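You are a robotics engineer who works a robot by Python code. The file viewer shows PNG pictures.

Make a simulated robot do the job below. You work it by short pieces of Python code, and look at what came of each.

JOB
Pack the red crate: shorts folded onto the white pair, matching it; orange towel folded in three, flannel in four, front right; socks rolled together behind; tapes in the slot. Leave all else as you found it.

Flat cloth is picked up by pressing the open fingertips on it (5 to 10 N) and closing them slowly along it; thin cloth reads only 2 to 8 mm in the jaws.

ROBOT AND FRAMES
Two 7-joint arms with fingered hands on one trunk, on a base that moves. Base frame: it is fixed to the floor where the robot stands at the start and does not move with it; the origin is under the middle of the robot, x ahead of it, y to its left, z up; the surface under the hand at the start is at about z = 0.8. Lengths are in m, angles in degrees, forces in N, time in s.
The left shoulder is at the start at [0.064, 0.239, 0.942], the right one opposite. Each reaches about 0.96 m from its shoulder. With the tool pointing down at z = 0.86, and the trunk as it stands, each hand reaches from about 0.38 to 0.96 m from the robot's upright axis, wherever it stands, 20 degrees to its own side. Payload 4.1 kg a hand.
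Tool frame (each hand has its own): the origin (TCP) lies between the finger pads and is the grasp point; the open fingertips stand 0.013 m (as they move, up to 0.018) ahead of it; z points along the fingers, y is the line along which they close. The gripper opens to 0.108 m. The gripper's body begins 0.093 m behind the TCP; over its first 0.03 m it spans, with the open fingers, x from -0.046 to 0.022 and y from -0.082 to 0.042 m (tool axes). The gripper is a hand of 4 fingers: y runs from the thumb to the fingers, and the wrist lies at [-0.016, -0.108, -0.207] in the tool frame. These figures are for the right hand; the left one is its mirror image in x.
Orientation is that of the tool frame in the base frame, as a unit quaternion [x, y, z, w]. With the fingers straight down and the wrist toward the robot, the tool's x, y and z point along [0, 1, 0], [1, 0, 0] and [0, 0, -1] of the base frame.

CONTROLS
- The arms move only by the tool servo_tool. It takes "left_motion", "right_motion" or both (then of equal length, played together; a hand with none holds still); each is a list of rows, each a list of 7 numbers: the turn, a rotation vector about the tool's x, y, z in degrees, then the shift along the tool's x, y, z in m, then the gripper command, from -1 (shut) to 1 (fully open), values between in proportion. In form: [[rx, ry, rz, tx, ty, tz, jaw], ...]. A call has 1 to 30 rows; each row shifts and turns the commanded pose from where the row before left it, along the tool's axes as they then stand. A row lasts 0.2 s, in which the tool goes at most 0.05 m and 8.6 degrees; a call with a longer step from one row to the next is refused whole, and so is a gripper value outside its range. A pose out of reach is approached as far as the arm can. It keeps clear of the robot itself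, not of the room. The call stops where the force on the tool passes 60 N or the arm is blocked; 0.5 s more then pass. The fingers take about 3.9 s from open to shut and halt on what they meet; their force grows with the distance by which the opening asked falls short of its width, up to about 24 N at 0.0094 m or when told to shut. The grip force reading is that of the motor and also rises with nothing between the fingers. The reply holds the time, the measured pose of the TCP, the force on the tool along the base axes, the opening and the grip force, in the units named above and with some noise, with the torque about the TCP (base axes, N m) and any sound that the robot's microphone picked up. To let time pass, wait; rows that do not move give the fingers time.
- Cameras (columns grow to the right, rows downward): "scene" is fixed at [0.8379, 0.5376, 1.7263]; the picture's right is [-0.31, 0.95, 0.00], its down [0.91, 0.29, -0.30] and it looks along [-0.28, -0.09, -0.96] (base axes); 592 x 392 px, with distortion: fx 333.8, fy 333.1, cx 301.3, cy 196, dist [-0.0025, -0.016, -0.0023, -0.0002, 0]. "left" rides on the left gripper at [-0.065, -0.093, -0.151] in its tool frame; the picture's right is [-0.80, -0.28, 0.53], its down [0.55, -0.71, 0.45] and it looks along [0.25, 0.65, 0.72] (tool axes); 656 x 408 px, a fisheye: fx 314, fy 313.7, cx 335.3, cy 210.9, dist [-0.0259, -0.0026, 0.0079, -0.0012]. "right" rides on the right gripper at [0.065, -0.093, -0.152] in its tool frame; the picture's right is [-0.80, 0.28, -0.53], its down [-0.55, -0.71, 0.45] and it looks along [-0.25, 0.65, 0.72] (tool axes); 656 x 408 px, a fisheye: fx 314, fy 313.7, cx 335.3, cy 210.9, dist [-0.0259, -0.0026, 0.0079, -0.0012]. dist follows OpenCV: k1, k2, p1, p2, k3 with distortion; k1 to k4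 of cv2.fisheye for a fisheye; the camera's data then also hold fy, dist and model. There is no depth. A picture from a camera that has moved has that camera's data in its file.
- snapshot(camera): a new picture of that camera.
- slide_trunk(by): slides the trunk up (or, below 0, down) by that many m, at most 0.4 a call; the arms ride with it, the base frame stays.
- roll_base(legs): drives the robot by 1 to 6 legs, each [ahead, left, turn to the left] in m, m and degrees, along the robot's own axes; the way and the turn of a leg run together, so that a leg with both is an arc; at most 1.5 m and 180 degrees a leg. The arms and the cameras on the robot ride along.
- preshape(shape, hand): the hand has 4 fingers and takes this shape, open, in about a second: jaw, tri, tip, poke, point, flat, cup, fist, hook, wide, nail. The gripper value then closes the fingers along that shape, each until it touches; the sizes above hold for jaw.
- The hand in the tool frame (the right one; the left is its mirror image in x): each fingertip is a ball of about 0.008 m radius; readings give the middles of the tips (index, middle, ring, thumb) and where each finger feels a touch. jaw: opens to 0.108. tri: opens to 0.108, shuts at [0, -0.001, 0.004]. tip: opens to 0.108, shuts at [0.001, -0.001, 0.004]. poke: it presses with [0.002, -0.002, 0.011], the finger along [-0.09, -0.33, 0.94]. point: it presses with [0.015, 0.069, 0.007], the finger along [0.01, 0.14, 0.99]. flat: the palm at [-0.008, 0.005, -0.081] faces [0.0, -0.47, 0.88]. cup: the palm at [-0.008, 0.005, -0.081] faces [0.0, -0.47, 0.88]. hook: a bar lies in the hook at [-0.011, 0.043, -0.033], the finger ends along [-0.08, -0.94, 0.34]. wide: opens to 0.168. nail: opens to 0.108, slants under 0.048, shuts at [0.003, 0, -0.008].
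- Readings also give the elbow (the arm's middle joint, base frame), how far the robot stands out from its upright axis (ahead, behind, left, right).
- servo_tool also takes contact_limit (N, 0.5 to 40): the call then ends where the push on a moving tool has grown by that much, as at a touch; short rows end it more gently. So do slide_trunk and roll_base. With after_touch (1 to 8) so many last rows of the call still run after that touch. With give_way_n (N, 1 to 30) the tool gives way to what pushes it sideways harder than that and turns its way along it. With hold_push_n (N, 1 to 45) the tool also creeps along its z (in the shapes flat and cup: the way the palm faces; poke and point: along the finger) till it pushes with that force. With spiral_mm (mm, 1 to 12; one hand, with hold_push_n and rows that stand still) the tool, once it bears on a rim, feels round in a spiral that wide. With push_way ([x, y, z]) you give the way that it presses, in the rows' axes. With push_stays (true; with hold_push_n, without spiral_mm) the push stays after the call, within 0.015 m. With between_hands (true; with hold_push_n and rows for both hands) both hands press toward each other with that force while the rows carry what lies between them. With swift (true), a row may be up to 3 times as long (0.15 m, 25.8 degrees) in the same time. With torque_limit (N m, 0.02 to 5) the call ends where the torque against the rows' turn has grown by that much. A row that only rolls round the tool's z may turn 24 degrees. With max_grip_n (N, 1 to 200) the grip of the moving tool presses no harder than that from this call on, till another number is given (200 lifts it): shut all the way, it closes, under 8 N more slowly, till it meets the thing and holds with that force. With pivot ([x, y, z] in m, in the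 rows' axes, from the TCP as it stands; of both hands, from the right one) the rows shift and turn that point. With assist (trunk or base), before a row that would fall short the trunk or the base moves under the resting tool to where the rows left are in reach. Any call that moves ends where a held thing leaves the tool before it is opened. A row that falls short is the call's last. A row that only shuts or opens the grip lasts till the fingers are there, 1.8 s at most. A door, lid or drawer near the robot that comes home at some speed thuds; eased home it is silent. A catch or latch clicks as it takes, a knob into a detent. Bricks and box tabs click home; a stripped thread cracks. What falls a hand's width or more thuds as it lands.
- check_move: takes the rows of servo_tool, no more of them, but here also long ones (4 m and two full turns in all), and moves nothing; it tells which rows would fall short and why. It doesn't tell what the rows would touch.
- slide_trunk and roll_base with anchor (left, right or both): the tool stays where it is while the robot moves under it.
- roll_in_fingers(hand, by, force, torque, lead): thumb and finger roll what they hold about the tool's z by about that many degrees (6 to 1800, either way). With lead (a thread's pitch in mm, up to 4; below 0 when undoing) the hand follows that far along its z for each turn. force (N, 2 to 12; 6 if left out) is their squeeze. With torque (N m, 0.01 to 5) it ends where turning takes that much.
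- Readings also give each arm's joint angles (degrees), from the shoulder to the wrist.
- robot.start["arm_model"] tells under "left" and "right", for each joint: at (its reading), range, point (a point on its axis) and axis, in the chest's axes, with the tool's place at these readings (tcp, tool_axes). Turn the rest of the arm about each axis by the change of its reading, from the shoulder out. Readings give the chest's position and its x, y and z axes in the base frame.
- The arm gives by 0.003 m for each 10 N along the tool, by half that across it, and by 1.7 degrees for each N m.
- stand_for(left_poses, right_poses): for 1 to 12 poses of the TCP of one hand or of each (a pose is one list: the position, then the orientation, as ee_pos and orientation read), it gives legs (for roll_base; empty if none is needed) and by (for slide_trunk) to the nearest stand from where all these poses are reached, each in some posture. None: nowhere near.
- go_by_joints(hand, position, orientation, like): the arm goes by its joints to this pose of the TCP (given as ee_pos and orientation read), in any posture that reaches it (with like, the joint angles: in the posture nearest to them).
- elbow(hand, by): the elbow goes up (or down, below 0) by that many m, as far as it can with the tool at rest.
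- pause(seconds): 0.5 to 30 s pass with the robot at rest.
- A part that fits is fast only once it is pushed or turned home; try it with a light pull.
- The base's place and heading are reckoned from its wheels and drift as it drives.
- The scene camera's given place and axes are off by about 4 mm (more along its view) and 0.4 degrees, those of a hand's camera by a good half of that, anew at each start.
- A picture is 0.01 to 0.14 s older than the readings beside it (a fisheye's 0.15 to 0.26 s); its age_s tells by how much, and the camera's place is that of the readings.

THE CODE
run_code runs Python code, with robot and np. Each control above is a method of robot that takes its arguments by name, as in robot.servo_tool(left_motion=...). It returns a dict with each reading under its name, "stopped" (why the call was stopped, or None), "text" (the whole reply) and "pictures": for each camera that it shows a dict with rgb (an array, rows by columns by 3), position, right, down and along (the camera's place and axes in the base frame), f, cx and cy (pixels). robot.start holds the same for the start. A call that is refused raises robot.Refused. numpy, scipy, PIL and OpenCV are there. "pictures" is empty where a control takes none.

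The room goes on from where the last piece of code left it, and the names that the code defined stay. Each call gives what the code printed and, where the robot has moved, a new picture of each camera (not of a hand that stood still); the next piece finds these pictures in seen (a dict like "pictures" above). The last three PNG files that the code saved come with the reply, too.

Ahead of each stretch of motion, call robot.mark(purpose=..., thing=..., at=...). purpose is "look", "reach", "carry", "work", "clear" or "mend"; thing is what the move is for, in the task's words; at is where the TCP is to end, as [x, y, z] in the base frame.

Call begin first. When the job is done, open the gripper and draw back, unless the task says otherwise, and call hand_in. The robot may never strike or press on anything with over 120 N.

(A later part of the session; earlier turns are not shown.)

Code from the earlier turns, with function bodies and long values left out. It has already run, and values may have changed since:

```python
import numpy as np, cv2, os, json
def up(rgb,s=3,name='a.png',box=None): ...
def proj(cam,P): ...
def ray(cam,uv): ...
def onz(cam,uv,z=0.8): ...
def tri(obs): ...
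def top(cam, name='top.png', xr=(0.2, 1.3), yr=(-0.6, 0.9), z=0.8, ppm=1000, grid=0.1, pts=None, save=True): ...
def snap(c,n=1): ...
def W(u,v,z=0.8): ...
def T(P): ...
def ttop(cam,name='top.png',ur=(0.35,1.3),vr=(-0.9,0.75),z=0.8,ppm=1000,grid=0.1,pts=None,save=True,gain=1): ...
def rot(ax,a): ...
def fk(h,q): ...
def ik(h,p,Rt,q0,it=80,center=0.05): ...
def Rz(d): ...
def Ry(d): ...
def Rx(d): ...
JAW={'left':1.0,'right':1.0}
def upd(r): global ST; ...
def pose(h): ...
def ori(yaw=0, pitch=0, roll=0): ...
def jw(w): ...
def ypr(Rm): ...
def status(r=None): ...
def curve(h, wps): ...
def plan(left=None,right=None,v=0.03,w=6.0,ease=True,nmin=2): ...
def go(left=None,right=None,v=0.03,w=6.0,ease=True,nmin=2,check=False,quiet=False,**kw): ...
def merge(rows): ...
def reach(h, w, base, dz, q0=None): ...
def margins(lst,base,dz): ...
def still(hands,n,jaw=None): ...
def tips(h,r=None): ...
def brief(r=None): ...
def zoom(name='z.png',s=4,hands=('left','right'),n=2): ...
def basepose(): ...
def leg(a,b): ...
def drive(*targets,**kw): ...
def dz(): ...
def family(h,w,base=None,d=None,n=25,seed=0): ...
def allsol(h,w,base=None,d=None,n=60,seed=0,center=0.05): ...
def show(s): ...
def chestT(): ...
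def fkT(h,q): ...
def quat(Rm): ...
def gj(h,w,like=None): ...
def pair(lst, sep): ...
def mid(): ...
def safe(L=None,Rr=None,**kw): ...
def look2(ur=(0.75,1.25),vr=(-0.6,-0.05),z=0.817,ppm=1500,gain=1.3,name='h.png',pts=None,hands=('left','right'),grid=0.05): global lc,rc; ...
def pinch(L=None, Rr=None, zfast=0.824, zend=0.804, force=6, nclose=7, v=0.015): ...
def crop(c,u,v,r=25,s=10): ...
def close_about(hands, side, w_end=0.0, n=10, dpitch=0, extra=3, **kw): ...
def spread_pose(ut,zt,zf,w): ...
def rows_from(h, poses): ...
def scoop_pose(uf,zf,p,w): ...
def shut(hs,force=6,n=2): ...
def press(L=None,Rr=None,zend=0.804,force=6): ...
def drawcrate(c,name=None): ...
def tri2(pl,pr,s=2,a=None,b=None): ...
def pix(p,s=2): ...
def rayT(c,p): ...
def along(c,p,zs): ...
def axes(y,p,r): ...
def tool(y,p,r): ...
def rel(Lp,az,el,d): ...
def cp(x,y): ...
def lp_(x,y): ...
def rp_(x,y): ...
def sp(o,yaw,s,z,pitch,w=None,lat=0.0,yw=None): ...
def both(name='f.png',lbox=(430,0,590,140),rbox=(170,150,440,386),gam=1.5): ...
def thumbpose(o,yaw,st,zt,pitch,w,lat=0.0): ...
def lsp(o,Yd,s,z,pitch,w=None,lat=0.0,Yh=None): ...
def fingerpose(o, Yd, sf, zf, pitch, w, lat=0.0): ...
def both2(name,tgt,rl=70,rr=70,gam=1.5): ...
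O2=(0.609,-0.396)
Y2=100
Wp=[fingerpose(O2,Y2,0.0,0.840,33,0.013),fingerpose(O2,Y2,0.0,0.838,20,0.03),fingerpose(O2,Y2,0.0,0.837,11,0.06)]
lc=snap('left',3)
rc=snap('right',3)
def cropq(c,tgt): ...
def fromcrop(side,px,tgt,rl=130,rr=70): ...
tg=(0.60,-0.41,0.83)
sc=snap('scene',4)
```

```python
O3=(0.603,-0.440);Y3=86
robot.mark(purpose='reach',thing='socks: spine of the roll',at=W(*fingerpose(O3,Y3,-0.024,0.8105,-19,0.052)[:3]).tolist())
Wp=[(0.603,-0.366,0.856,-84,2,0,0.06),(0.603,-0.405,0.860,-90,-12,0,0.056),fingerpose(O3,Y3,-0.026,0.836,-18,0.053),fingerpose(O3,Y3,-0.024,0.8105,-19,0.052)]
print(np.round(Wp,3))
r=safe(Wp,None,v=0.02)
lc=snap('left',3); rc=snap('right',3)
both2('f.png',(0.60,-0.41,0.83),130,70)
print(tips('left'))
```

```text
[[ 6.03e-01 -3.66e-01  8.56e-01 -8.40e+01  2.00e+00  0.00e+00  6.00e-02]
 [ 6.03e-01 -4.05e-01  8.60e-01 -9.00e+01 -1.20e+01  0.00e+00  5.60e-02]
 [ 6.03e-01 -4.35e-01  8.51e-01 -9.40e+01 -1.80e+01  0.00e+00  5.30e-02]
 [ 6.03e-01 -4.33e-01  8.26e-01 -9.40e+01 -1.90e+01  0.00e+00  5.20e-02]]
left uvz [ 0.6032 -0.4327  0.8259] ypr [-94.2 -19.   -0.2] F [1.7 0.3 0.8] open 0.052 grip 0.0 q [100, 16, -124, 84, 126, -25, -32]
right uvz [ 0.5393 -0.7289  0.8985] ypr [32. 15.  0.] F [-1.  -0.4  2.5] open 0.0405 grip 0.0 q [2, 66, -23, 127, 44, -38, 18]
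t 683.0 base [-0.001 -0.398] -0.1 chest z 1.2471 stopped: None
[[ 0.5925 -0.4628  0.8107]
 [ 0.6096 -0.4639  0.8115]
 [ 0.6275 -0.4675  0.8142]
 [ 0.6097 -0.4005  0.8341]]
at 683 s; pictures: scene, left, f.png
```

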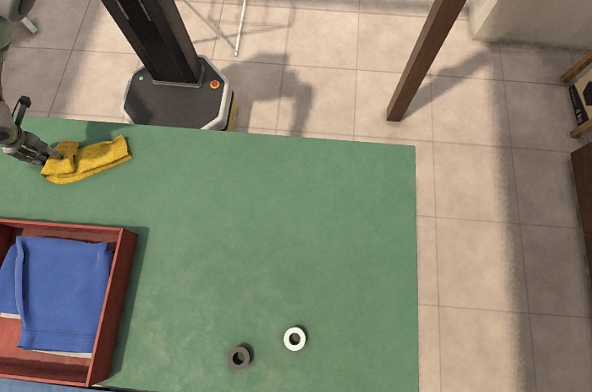

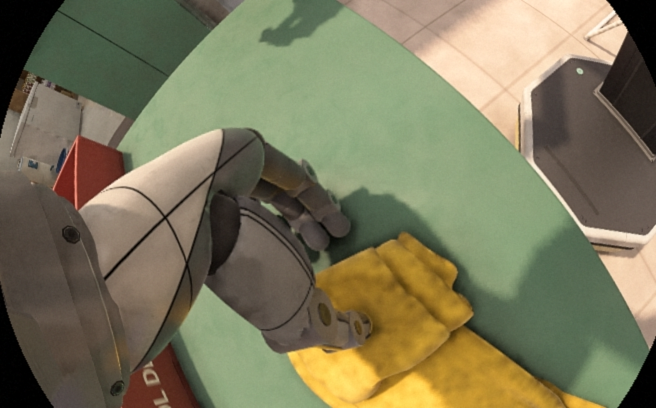

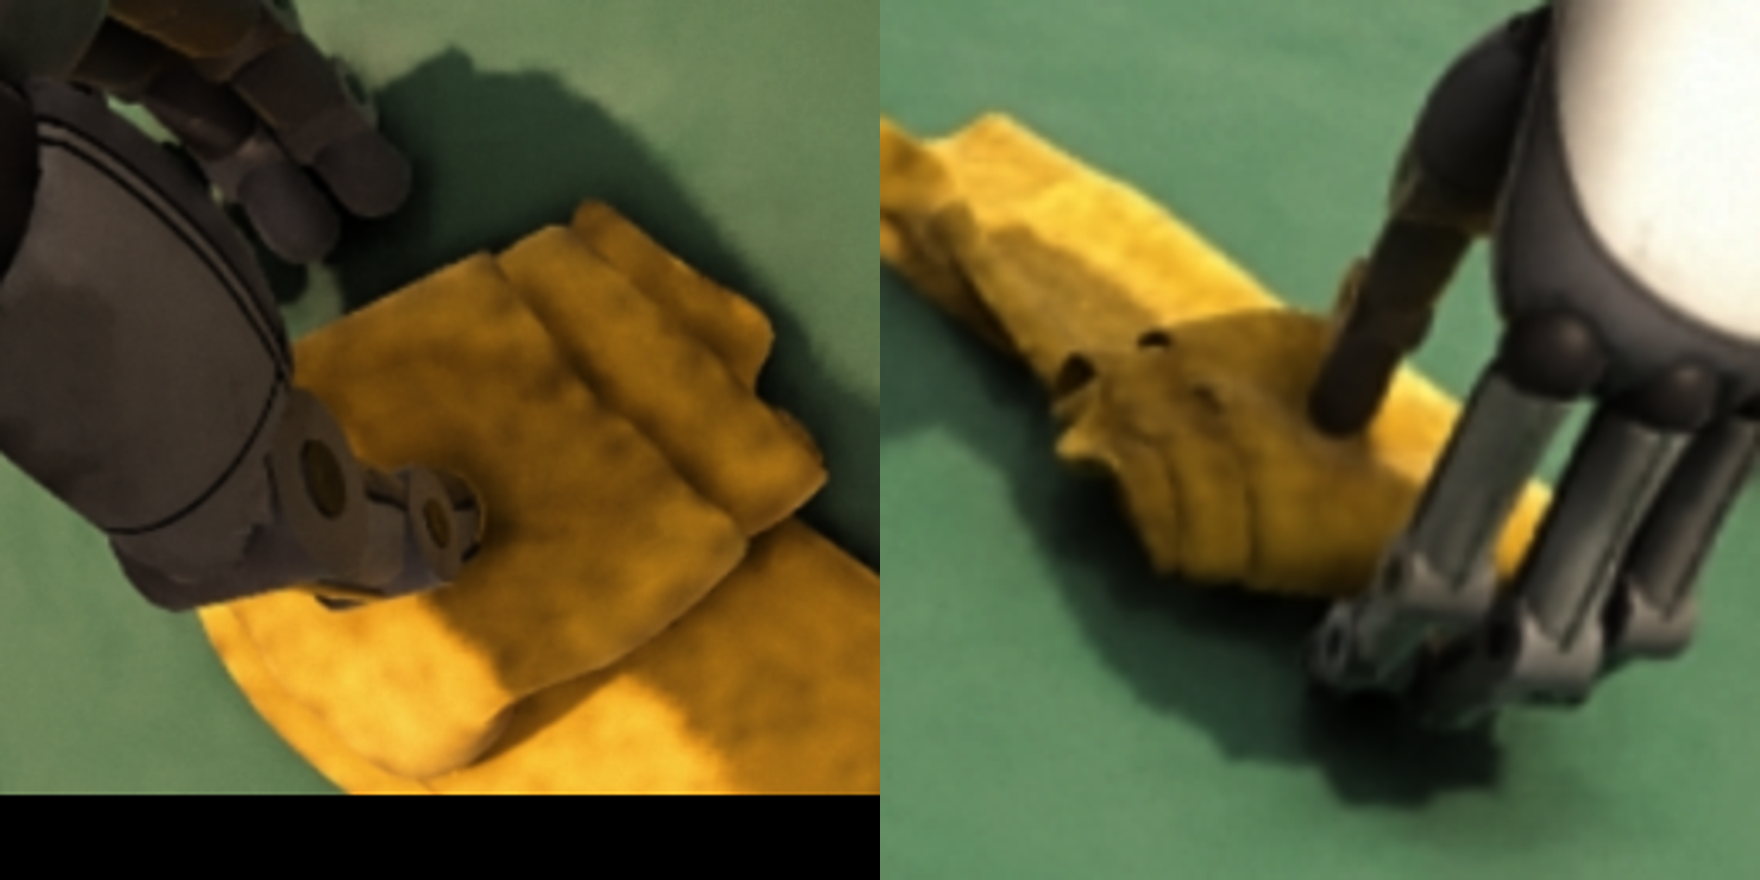

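```python
robot.mark(purpose='reach',thing='socks: fingers under the spine of the roll',at=W(*fingerpose(O3,Y3,0.024,0.8103,-38,0.011)[:3]).tolist())
Wp=[fingerpose(O3,Y3,-0.014,0.8100,-17,0.041),fingerpose(O3,Y3,0.0,0.8100,-23,0.028),fingerpose(O3,Y3,0.012,0.8102,-31,0.019),fingerpose(O3,Y3,0.024,0.8103,-38,0.012)]
r=safe(Wp,None,v=0.006,w=2.5)
lc=snap('left',3); rc=snap('right',3)
both2('f.png',(0.60,-0.41,0.83),130,70)
print(tips('left'))
sc=snap('scene',4)
ttop(sc,'h.png',(0.42,0.80),(-0.62,-0.10),0.82,2200,0.05)
```

```text
left uvz [ 0.6058 -0.4082  0.8223] ypr [-94.1 -37.6  -0.1] F [-0.8 -0.2  0.9] open 0.0122 grip 5.5 q [100, 10, -124, 80, 113, -42, -18]
right uvz [ 0.5393 -0.7289  0.8987] ypr [32. 15.  0.] F [-2.1 -1.1  1.1] open 0.0405 grip 0.1 q [2, 66, -23, 127, 44, -38, 18]
t 685.9 base [-0.001 -0.398] -0.1 chest z 1.246 stopped: None
[[ 0.597  -0.4141  0.8117]
 [ 0.615  -0.4171  0.8128]
 [ 0.6321 -0.4171  0.8166]
 [ 0.6061 -0.3983  0.8276]]
at 686 s; pictures: scene, left, f.png, h.png
```

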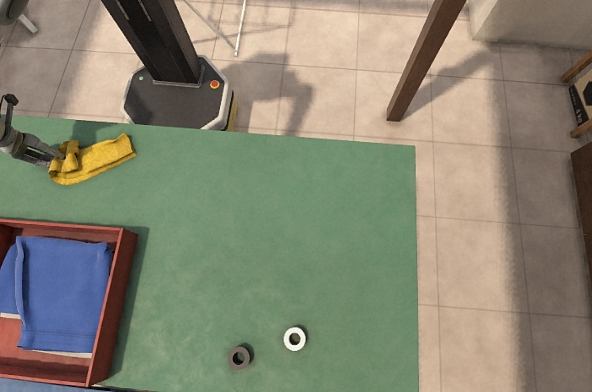

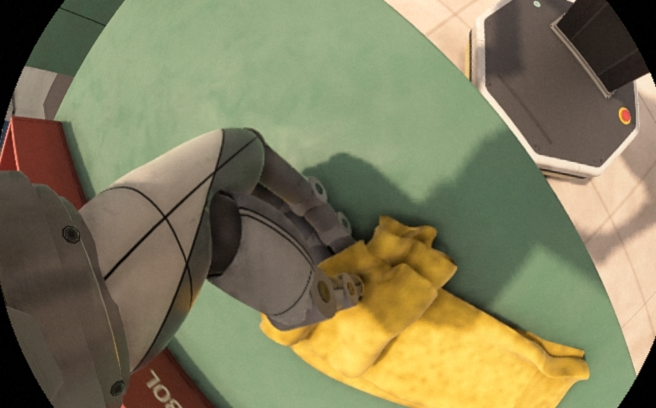

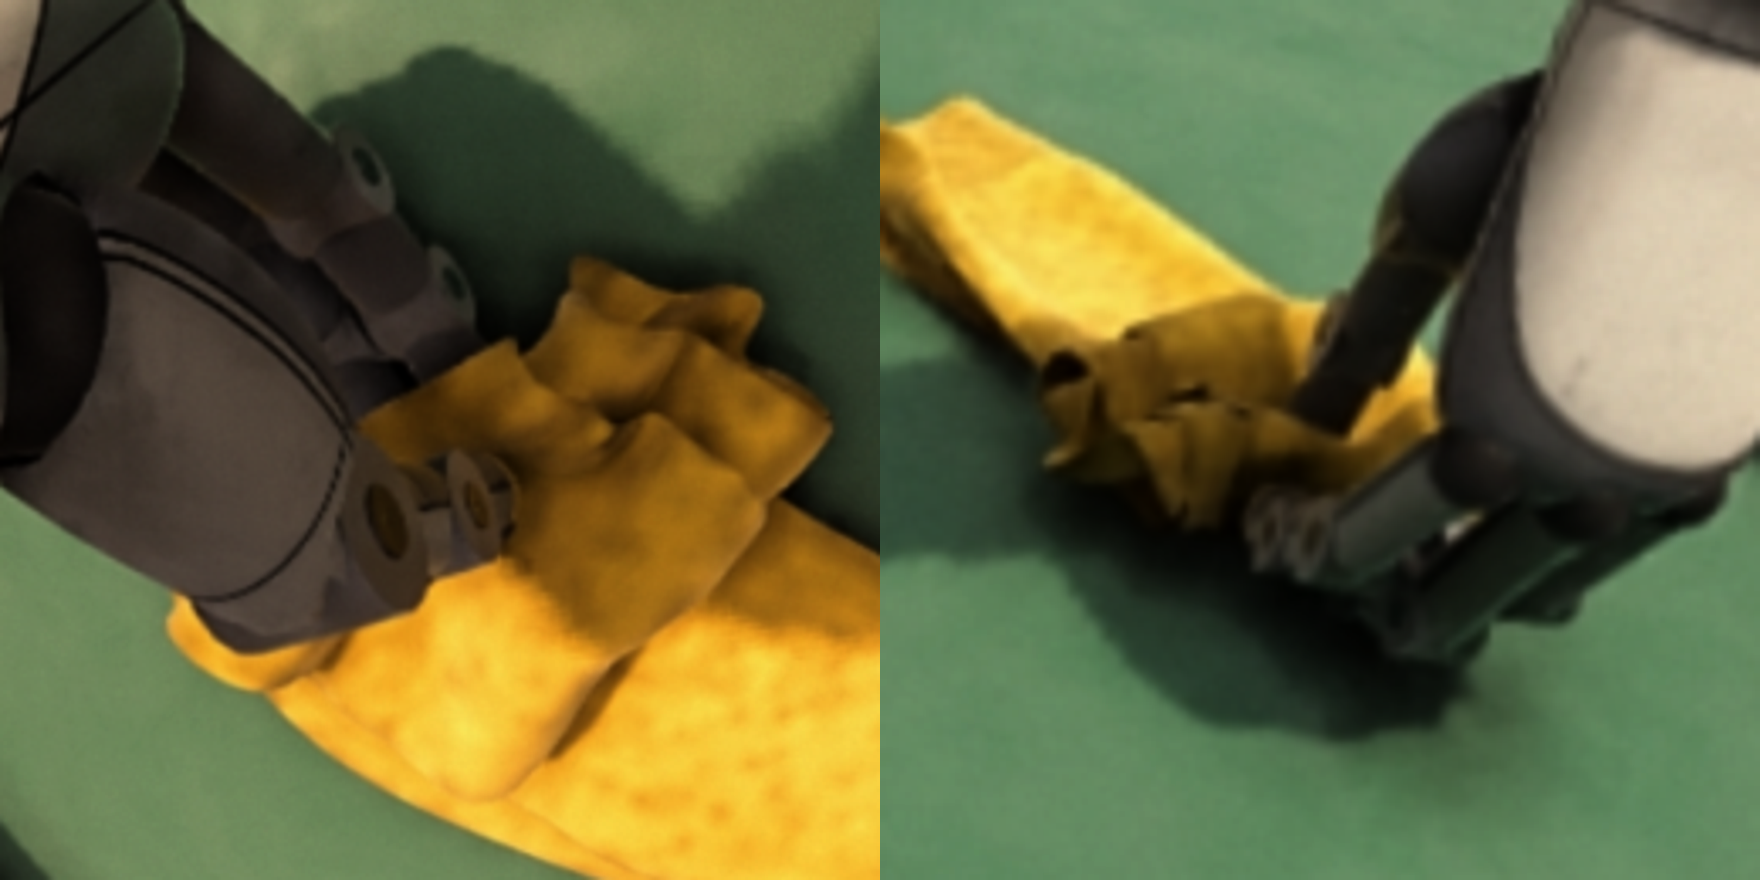

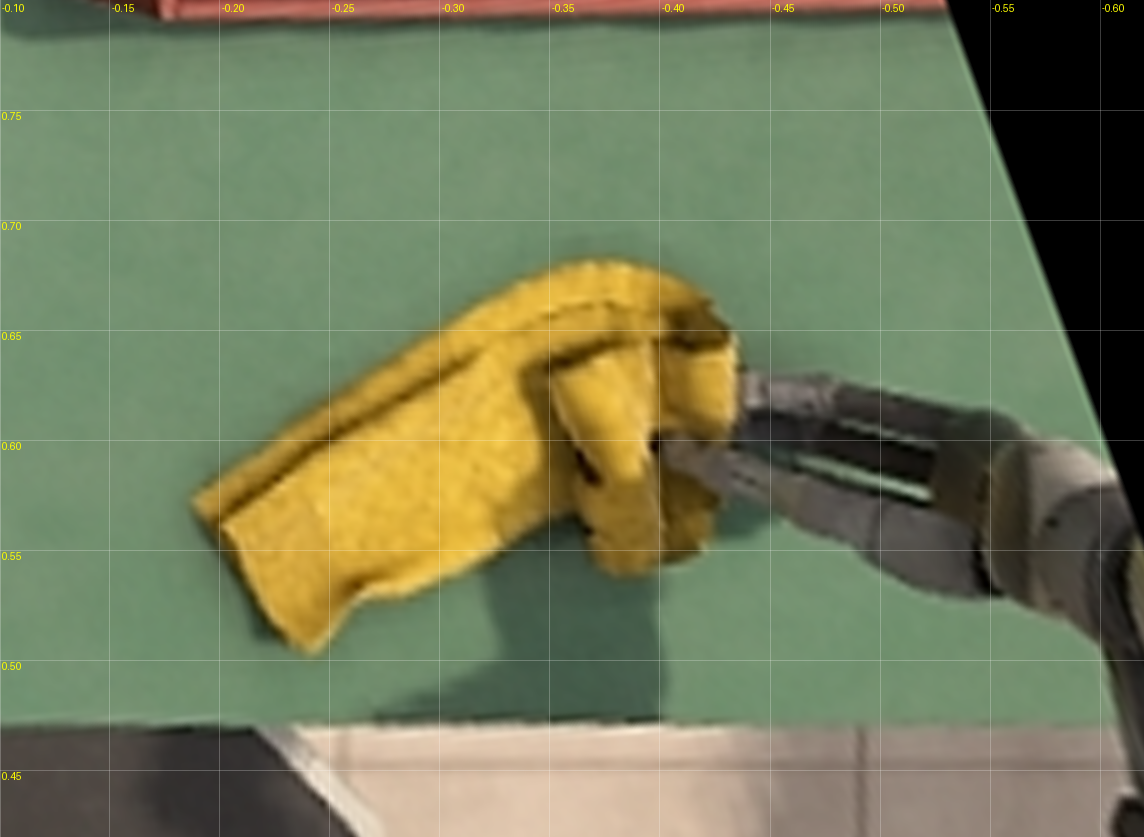

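```python
O4=(0.599,-0.322);Y4=114
A=[(0.606,-0.396,0.848,-90,-20,0),(0.604,-0.368,0.868,-82,8,0),(0.599,-0.332,0.866,-73,32,0)]
B=[fingerpose(O4,Y4,0.0,0.845,43,0.0)[:6]]
c=go(A+B,None,check=True); print(c['text'][:400])
print(margins([('left',B[0])],(-0.001,-0.398,0),0.3))
robot.mark(purpose='work',thing='socks: roll the pair over once more',at=W(*B[0][:3]).tolist())
JAW['left']=-1; r=robot.servo_tool(left_motion=[[0,0,0,0,0,0,-1]]*2); upd(r); status()
r=safe(A,None,v=0.02)
lc=snap('left',3); rc=snap('right',3); sc=snap('scene',4)
both2('f.png',(0.60,-0.35,0.84),130,60)
ttop(sc,'h.png',(0.42,0.80),(-0.62,-0.10),0.81,2200,0.05)
```

```text
every row is in reach
left fingertips at the last pose, as now bent (base frame): [[0.651, -0.186, 0.849], [0.665, -0.174, 0.848], [0.676, -0.16, 0.849], [0.646, -0.166, 0.833]]
[56]
left uvz [ 0.6056 -0.4074  0.8226] ypr [-94.2 -38.2  -0.2] F [ 1.5 -0.5  2.6] open 0.0044 grip 23.8 q [100, 10, -124, 79, 114, -42, -19]
right uvz [ 0.5392 -0.729   0.8985] ypr [32. 15.  0.] F [-2.  -1.2  1.2] open 0.0405 grip 0.1 q [2, 66, -23, 127, 44, -38, 18]
t 687.4 base [-0.001 -0.398] -0.1 chest z 1.2459 stopped: None
left uvz [ 0.5988 -0.3323  0.8652] ypr [-73.2  32.4   0.2] F [ 0.8  0.8 -0.4] open 0.0007 grip 24.0 q [48, 54, -67, 105, 120, -16, -58]
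right uvz [ 0.5395 -0.7285  0.8989] ypr [32. 15.  0.] F [-0.6  0.2  1.7] open 0.0405 grip 0.1 q [2, 66, -23, 127, 45, -38, 18]
t 691.8 base [-0.001 -0.398] -0.1 chest z 1.2454 stopped: None
at 692 s; pictures: scene, left, f.png, h.png
```

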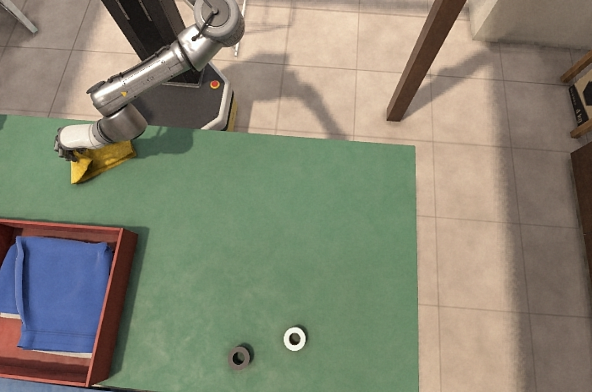

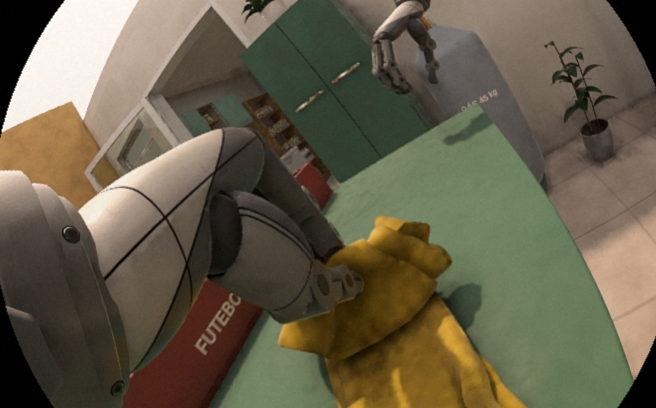

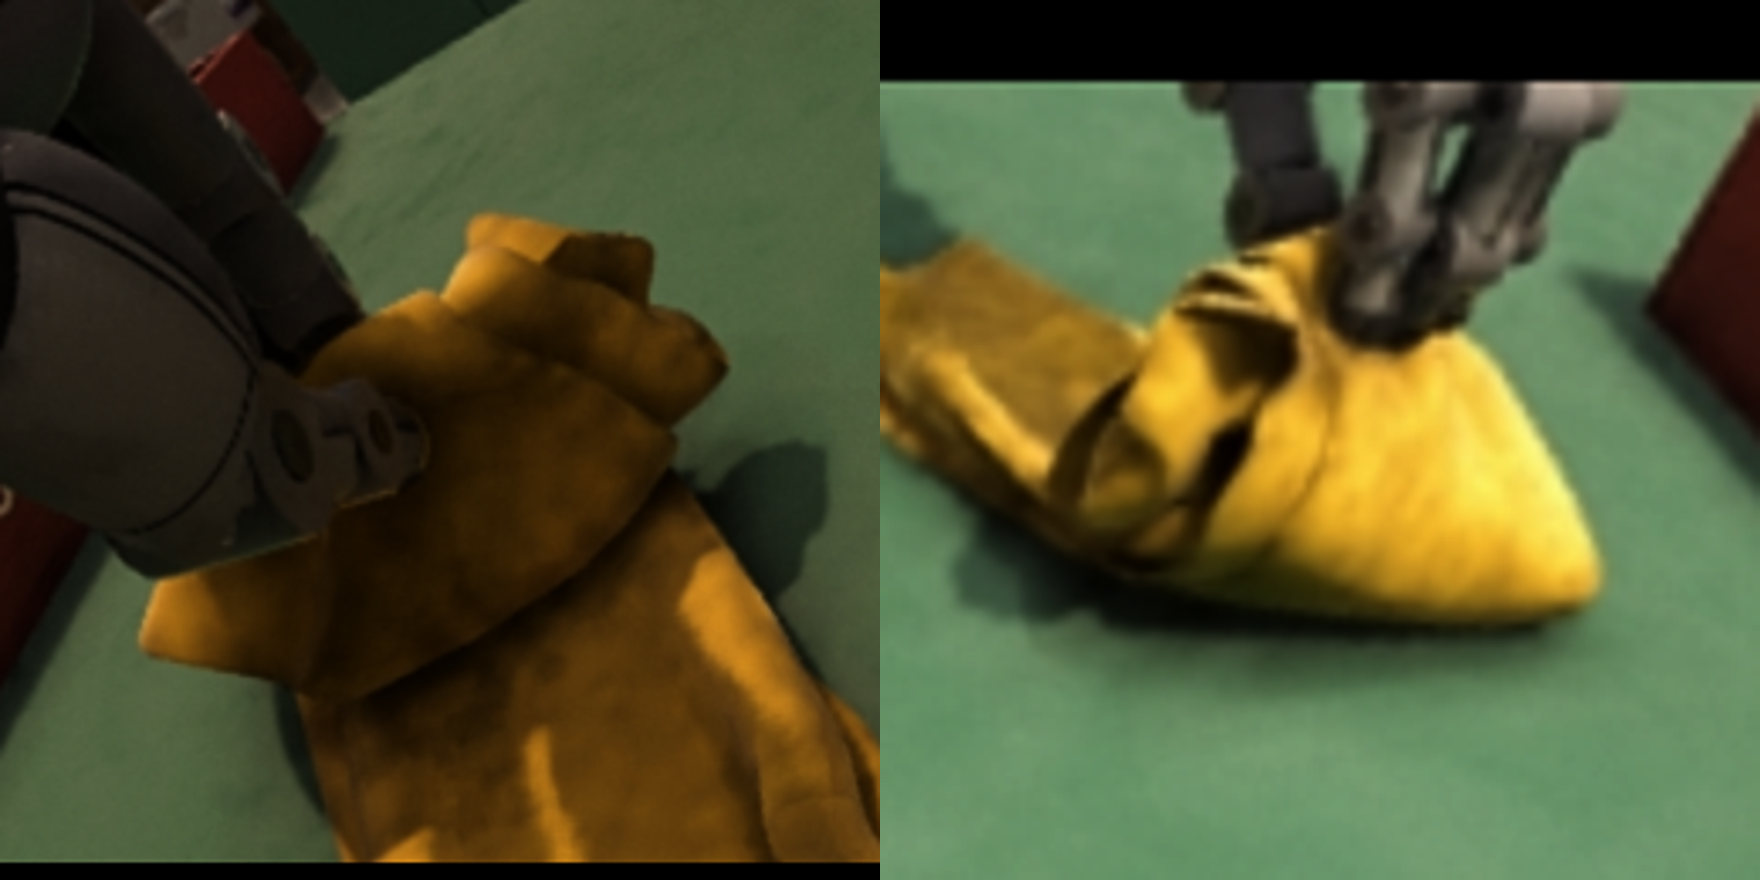

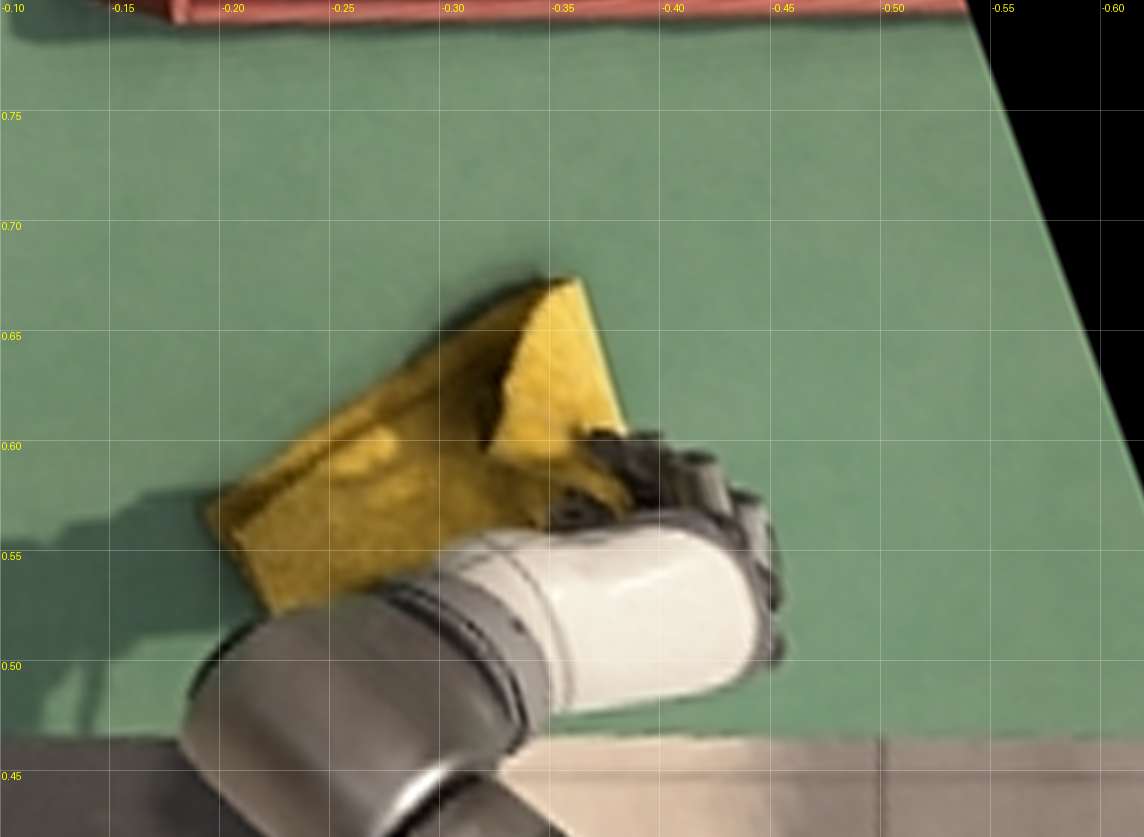

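```python
tg=(0.60,-0.35,0.84)
for nm,p in (('lower near corner',(675,440)),('mid edge',(500,625)),('far corner',(335,700)),('upper loop',(728,372))):
    print(nm, along(lc,fromcrop('l',p,tg,130,60),[0.81,0.82,0.83,0.84]))
for a,b in (((675,440),(1050,495)),((728,372),(1090,520)),((728,372),(1130,540)),((470,220),(1180,310))):
    print(tri2(fromcrop('l',a,tg,130,60),fromcrop('r',b,tg,130,60),1))
print(along(rc,fromcrop('r',(1590,600),tg,130,60),[0.803,0.81,0.82]),along(rc,fromcrop('r',(1270,600),tg,130,60),[0.803,0.81,0.82]))
```

```text
lower near corner [[0.564, -0.362, 0.81], [0.558, -0.35, 0.82], [0.553, -0.338, 0.83], [0.547, -0.326, 0.84]]
mid edge [[0.6, -0.325, 0.81], [0.592, -0.316, 0.82], [0.584, -0.306, 0.83], [0.575, -0.297, 0.84]]
far corner [[0.64, -0.314, 0.81], [0.629, -0.306, 0.82], [0.617, -0.297, 0.83], [0.606, -0.288, 0.84]]
upper loop [[0.551, -0.378, 0.81], [0.546, -0.364, 0.82], [0.542, -0.351, 0.83], [0.537, -0.337, 0.84]]
(array([ 0.5509, -0.3429,  0.8231]), 0.0095)
(array([ 0.5476, -0.3609,  0.8239]), 0.0053)
(array([ 0.5521, -0.3666,  0.8216]), 0.0117)
(array([ 0.5609, -0.3531,  0.8727]), 0.0179)
[[0.69, -0.334, 0.803], [0.681, -0.347, 0.81], [0.667, -0.366, 0.82]] [[0.602, -0.348, 0.803], [0.595, -0.361, 0.81], [0.586, -0.379, 0.82]]
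at 692 s; pictures: none, as the robot has not moved
```

```python
o=(0.599,-0.332)
Wp=[lsp(o,112,0.018,0.862,39,None,-0.002,110)[:6],lsp(o,112,0.036,0.853,44,None,-0.004,113)[:6]]
robot.mark(purpose='work',thing='socks: roll the pair over once more',at=W(*Wp[-1][:3]).tolist())
r=safe(Wp,None,v=0.015)
lc=snap('left',3); rc=snap('right',3); sc=snap('scene',4)
tg=(0.595,-0.32,0.835)
both2('f.png',tg,130,55)
ttop(sc,'h.png',(0.42,0.80),(-0.62,-0.10),0.81,2200,0.05)
```

```text
left uvz [ 0.5888 -0.2977  0.853 ] ypr [-67.   43.9   0.1] F [ 1.4  0.7 -2.5] open 0.0007 grip 24.0 q [26, 50, -43, 102, 128, -24, -76]
right uvz [ 0.5396 -0.7284  0.8989] ypr [32.  14.9 -0. ] F [-0.4  0.1  1.9] open 0.0405 grip 0.0 q [2, 66, -23, 127, 45, -38, 18]
t 693.3 base [-0.001 -0.398] -0.1 chest z 1.2455 stopped: None
at 693 s; pictures: scene, left, f.png, h.png
```

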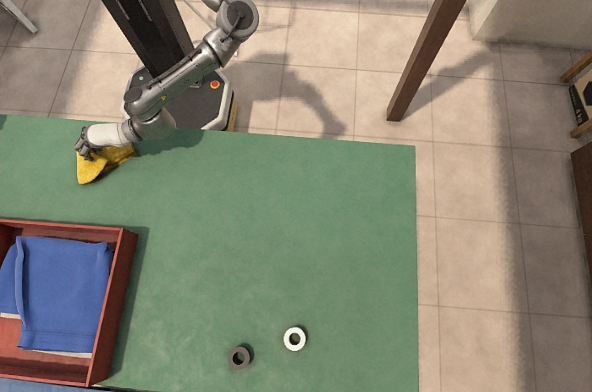

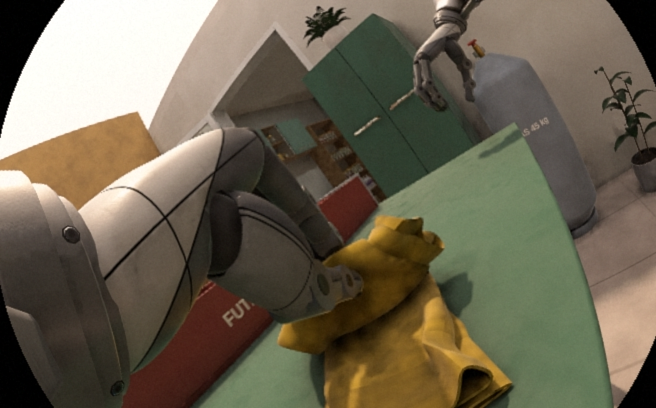

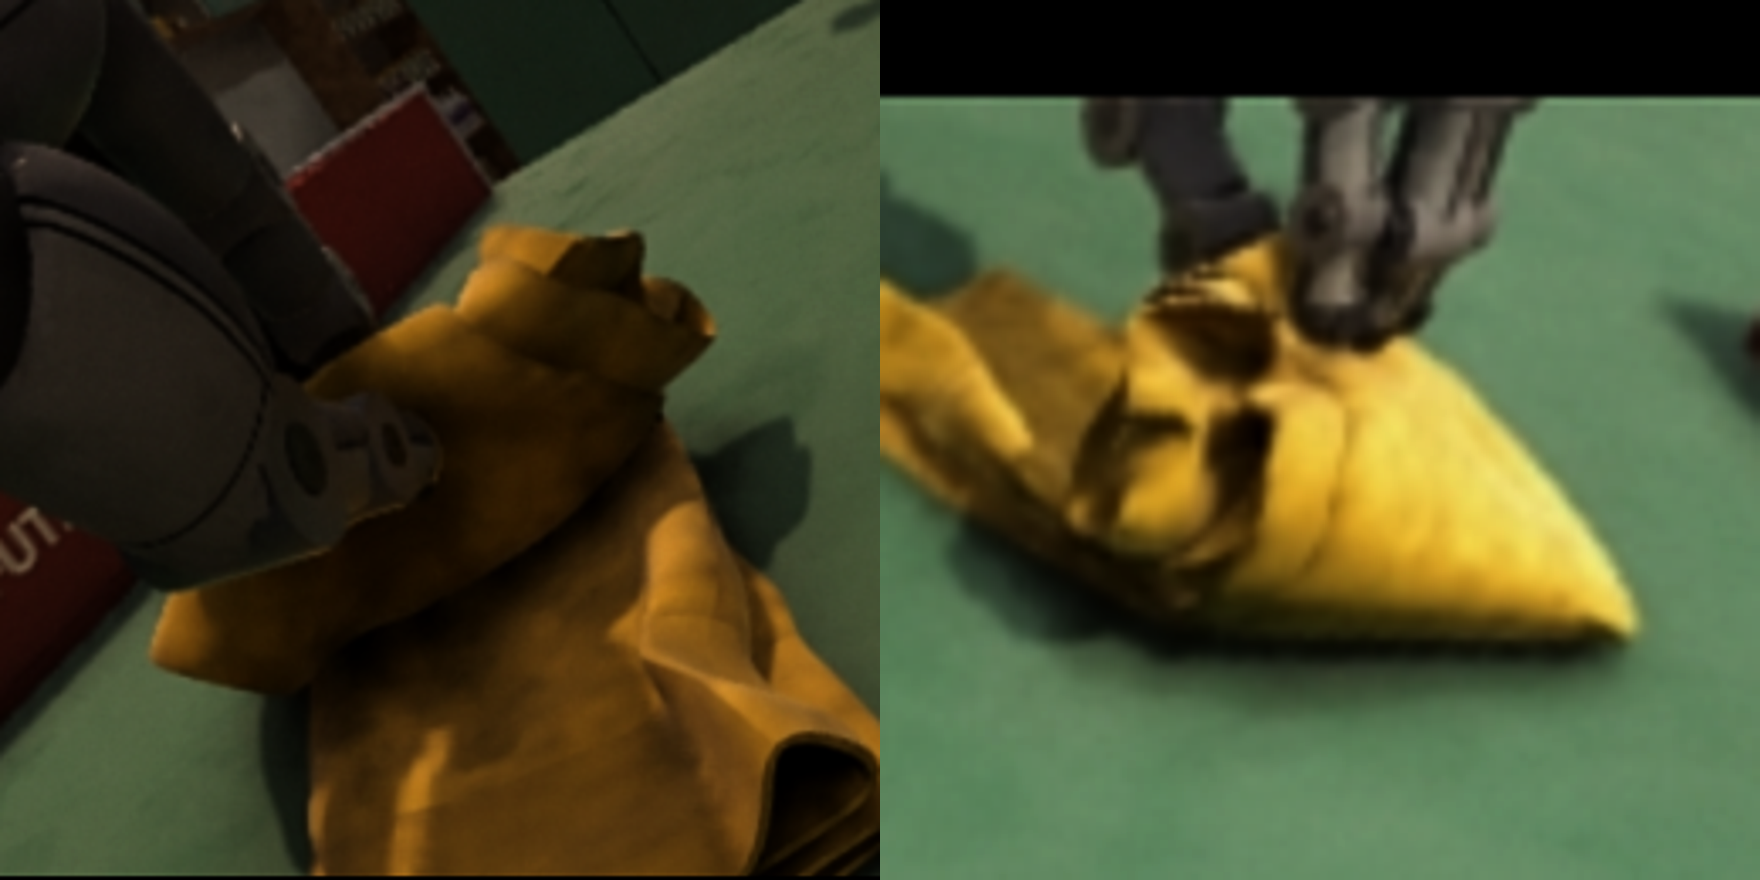

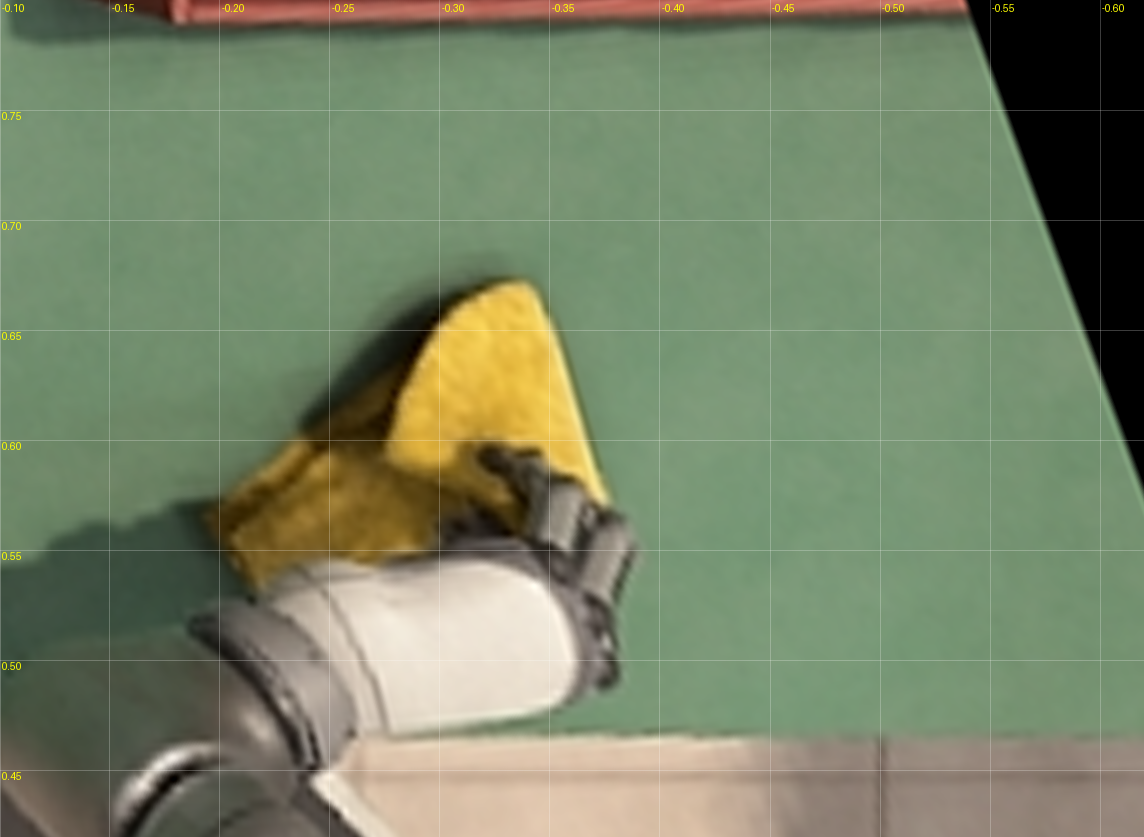

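```python
for nm,p in (('lower near corner',(662,420)),('mid edge',(500,568)),('far corner',(340,648)),('upper loop',(715,335)),('far spine',(152,655)),('far spine low',(290,692)),('cuff far',(750,870)),('cuff',(790,745))):
    print(nm, along(lc,fromcrop('l',p,tg,130,55),[0.81,0.82,0.83,0.84]))
for a,b in (((662,415),(1075,520)),((715,335),(1120,545)),((715,335),(1210,490)),((485,232),(1145,305))):
    print(tri2(fromcrop('l',a,tg,130,55),fromcrop('r',b,tg,130,55),1))
print(along(rc,fromcrop('r',(1630,635),tg,130,55),[0.803,0.81,0.82]),along(rc,fromcrop('r',(1250,630),tg,130,55),[0.803,0.81,0.82]))
print(T(np.array(rc['position'])),T(np.array(lc['position'])))
```

```text
lower near corner [[0.565, -0.346, 0.81], [0.553, -0.326, 0.82], [0.542, -0.305, 0.83], [0.53, -0.285, 0.84]]
mid edge [[0.593, -0.309, 0.81], [0.578, -0.292, 0.82], [0.563, -0.276, 0.83], [0.548, -0.26, 0.84]]
far corner [[0.63, -0.294, 0.81], [0.611, -0.279, 0.82], [0.592, -0.265, 0.83], [0.573, -0.25, 0.84]]
upper loop [[0.559, -0.378, 0.81], [0.548, -0.354, 0.82], [0.537, -0.33, 0.83], [0.525, -0.306, 0.84]]
far spine [[0.72, -0.308, 0.81], [0.691, -0.292, 0.82], [0.662, -0.276, 0.83], [0.633, -0.259, 0.84]]
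far spine low [[0.637, -0.281, 0.81], [0.617, -0.268, 0.82], [0.597, -0.255, 0.83], [0.577, -0.242, 0.84]]
cuff far [[0.518, -0.228, 0.81], [0.511, -0.221, 0.82], [0.505, -0.214, 0.83], [0.498, -0.207, 0.84]]
cuff [[0.517, -0.247, 0.81], [0.511, -0.238, 0.82], [0.504, -0.228, 0.83], [0.498, -0.219, 0.84]]
(array([ 0.5497, -0.3246,  0.8195]), 0.0062)
(array([ 0.5473, -0.3491,  0.8234]), 0.0045)
(array([ 0.5541, -0.35  ,  0.8293]), 0.0225)
(array([ 0.5519, -0.3164,  0.8639]), 0.0145)
[[0.68, -0.324, 0.803], [0.671, -0.338, 0.81], [0.658, -0.357, 0.82]] [[0.587, -0.337, 0.803], [0.58, -0.35, 0.81], [0.572, -0.368, 0.82]]
[ 0.39440895 -0.74060435  1.0213    ] [ 0.46047432 -0.16460295  0.8987    ]
at 693 s; pictures: none, as the robot has not moved
```

```python
O4=(0.587,-0.292);Y4=114
robot.mark(purpose='work',thing='socks: set the turn down and slide the thumb out',at=W(*fingerpose(O4,Y4,0.0,0.842,11,0.06)[:3]).tolist())
r=safe([fingerpose(O4,Y4,0.0,0.845,46,0.0)[:6]],None,v=0.012)
lc=snap('left',3); rc=snap('right',3)
tg=(0.59,-0.305,0.83)
both2('f.png',tg,130,55)
print(tips('left'))
```

```text
left uvz [ 0.5834 -0.284   0.8423] ypr [-65.7  46.2  -0.6] F [ 0.7  0.7 -2.3] open 0.0007 grip 23.5 q [22, 48, -37, 100, 131, -28, -83]
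right uvz [ 0.5395 -0.7284  0.8991] ypr [32.  14.9 -0. ] F [-0.5  0.2  1.7] open 0.0405 grip 0.0 q [2, 66, -23, 127, 45, -38, 18]
t 694.7 base [-0.001 -0.398] -0.1 chest z 1.2455 stopped: None
[[ 0.5863 -0.2946  0.8467]
 [ 0.5974 -0.2876  0.8454]
 [ 0.6087 -0.2741  0.8433]
 [ 0.5808 -0.2809  0.8344]]
at 695 s; pictures: scene, left, f.png
```

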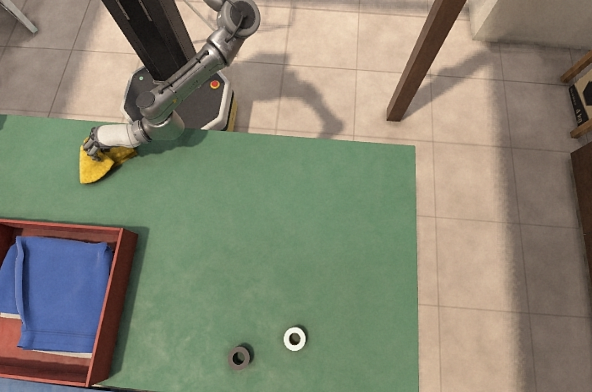

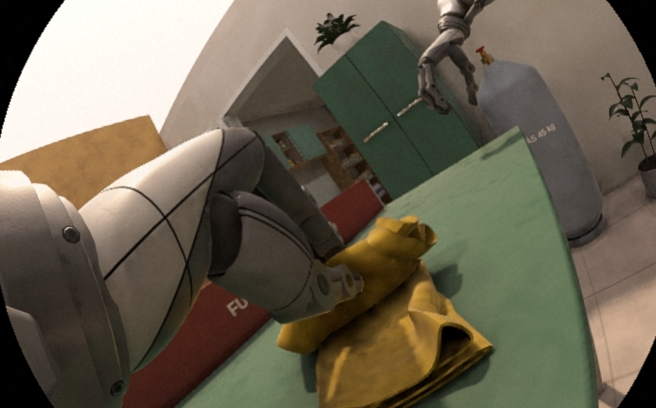

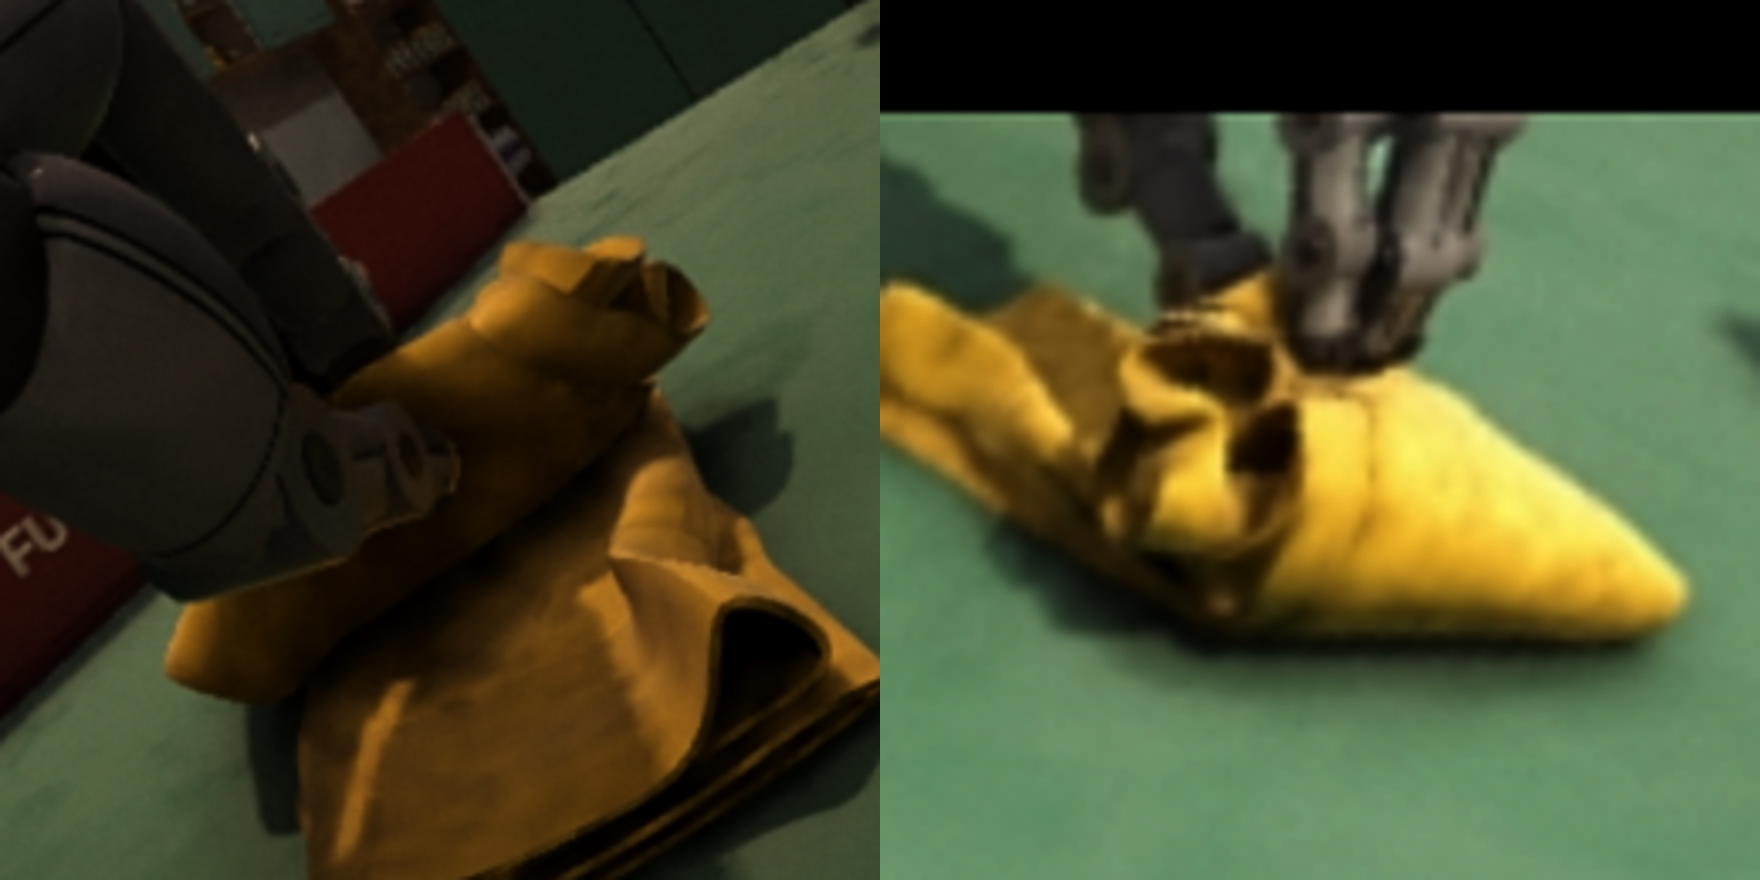

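```python
Wp=[fingerpose(O4,Y4,0.001,0.843,34,0.013),fingerpose(O4,Y4,0.002,0.841,21,0.03),fingerpose(O4,Y4,0.002,0.840,11,0.052)]
r=safe(Wp,None,v=0.012,w=4)
lc=snap('left',3); rc=snap('right',3); sc=snap('scene',4)
both2('f.png',tg,130,55)
print(tips('left'))
ttop(sc,'h.png',(0.42,0.80),(-0.62,-0.10),0.82,2200,0.05)
ttop(lc,'g.png',(0.46,0.72),(-0.42,-0.16),0.825,3300,0.02)
```

```text
left uvz [ 0.5724 -0.2586  0.8377] ypr [-65.7  10.9   0.4] F [ 1.5  0.7 -0.2] open 0.0503 grip 0.0 q [89, 54, -123, 111, 140, 9, -52]
right uvz [ 0.5394 -0.7283  0.8991] ypr [32. 15.  0.] F [-0.4  1.6  1.6] open 0.0405 grip 0.1 q [2, 66, -23, 127, 45, -38, 18]
t 697.5 base [-0.001 -0.398] -0.1 chest z 1.2455 stopped: None
[[ 0.5779 -0.2938  0.8404]
 [ 0.5953 -0.286   0.8403]
 [ 0.6119 -0.278   0.845 ]
 [ 0.5621 -0.2275  0.8278]]
at 698 s; pictures: scene, left, f.png, h.png, g.png
```

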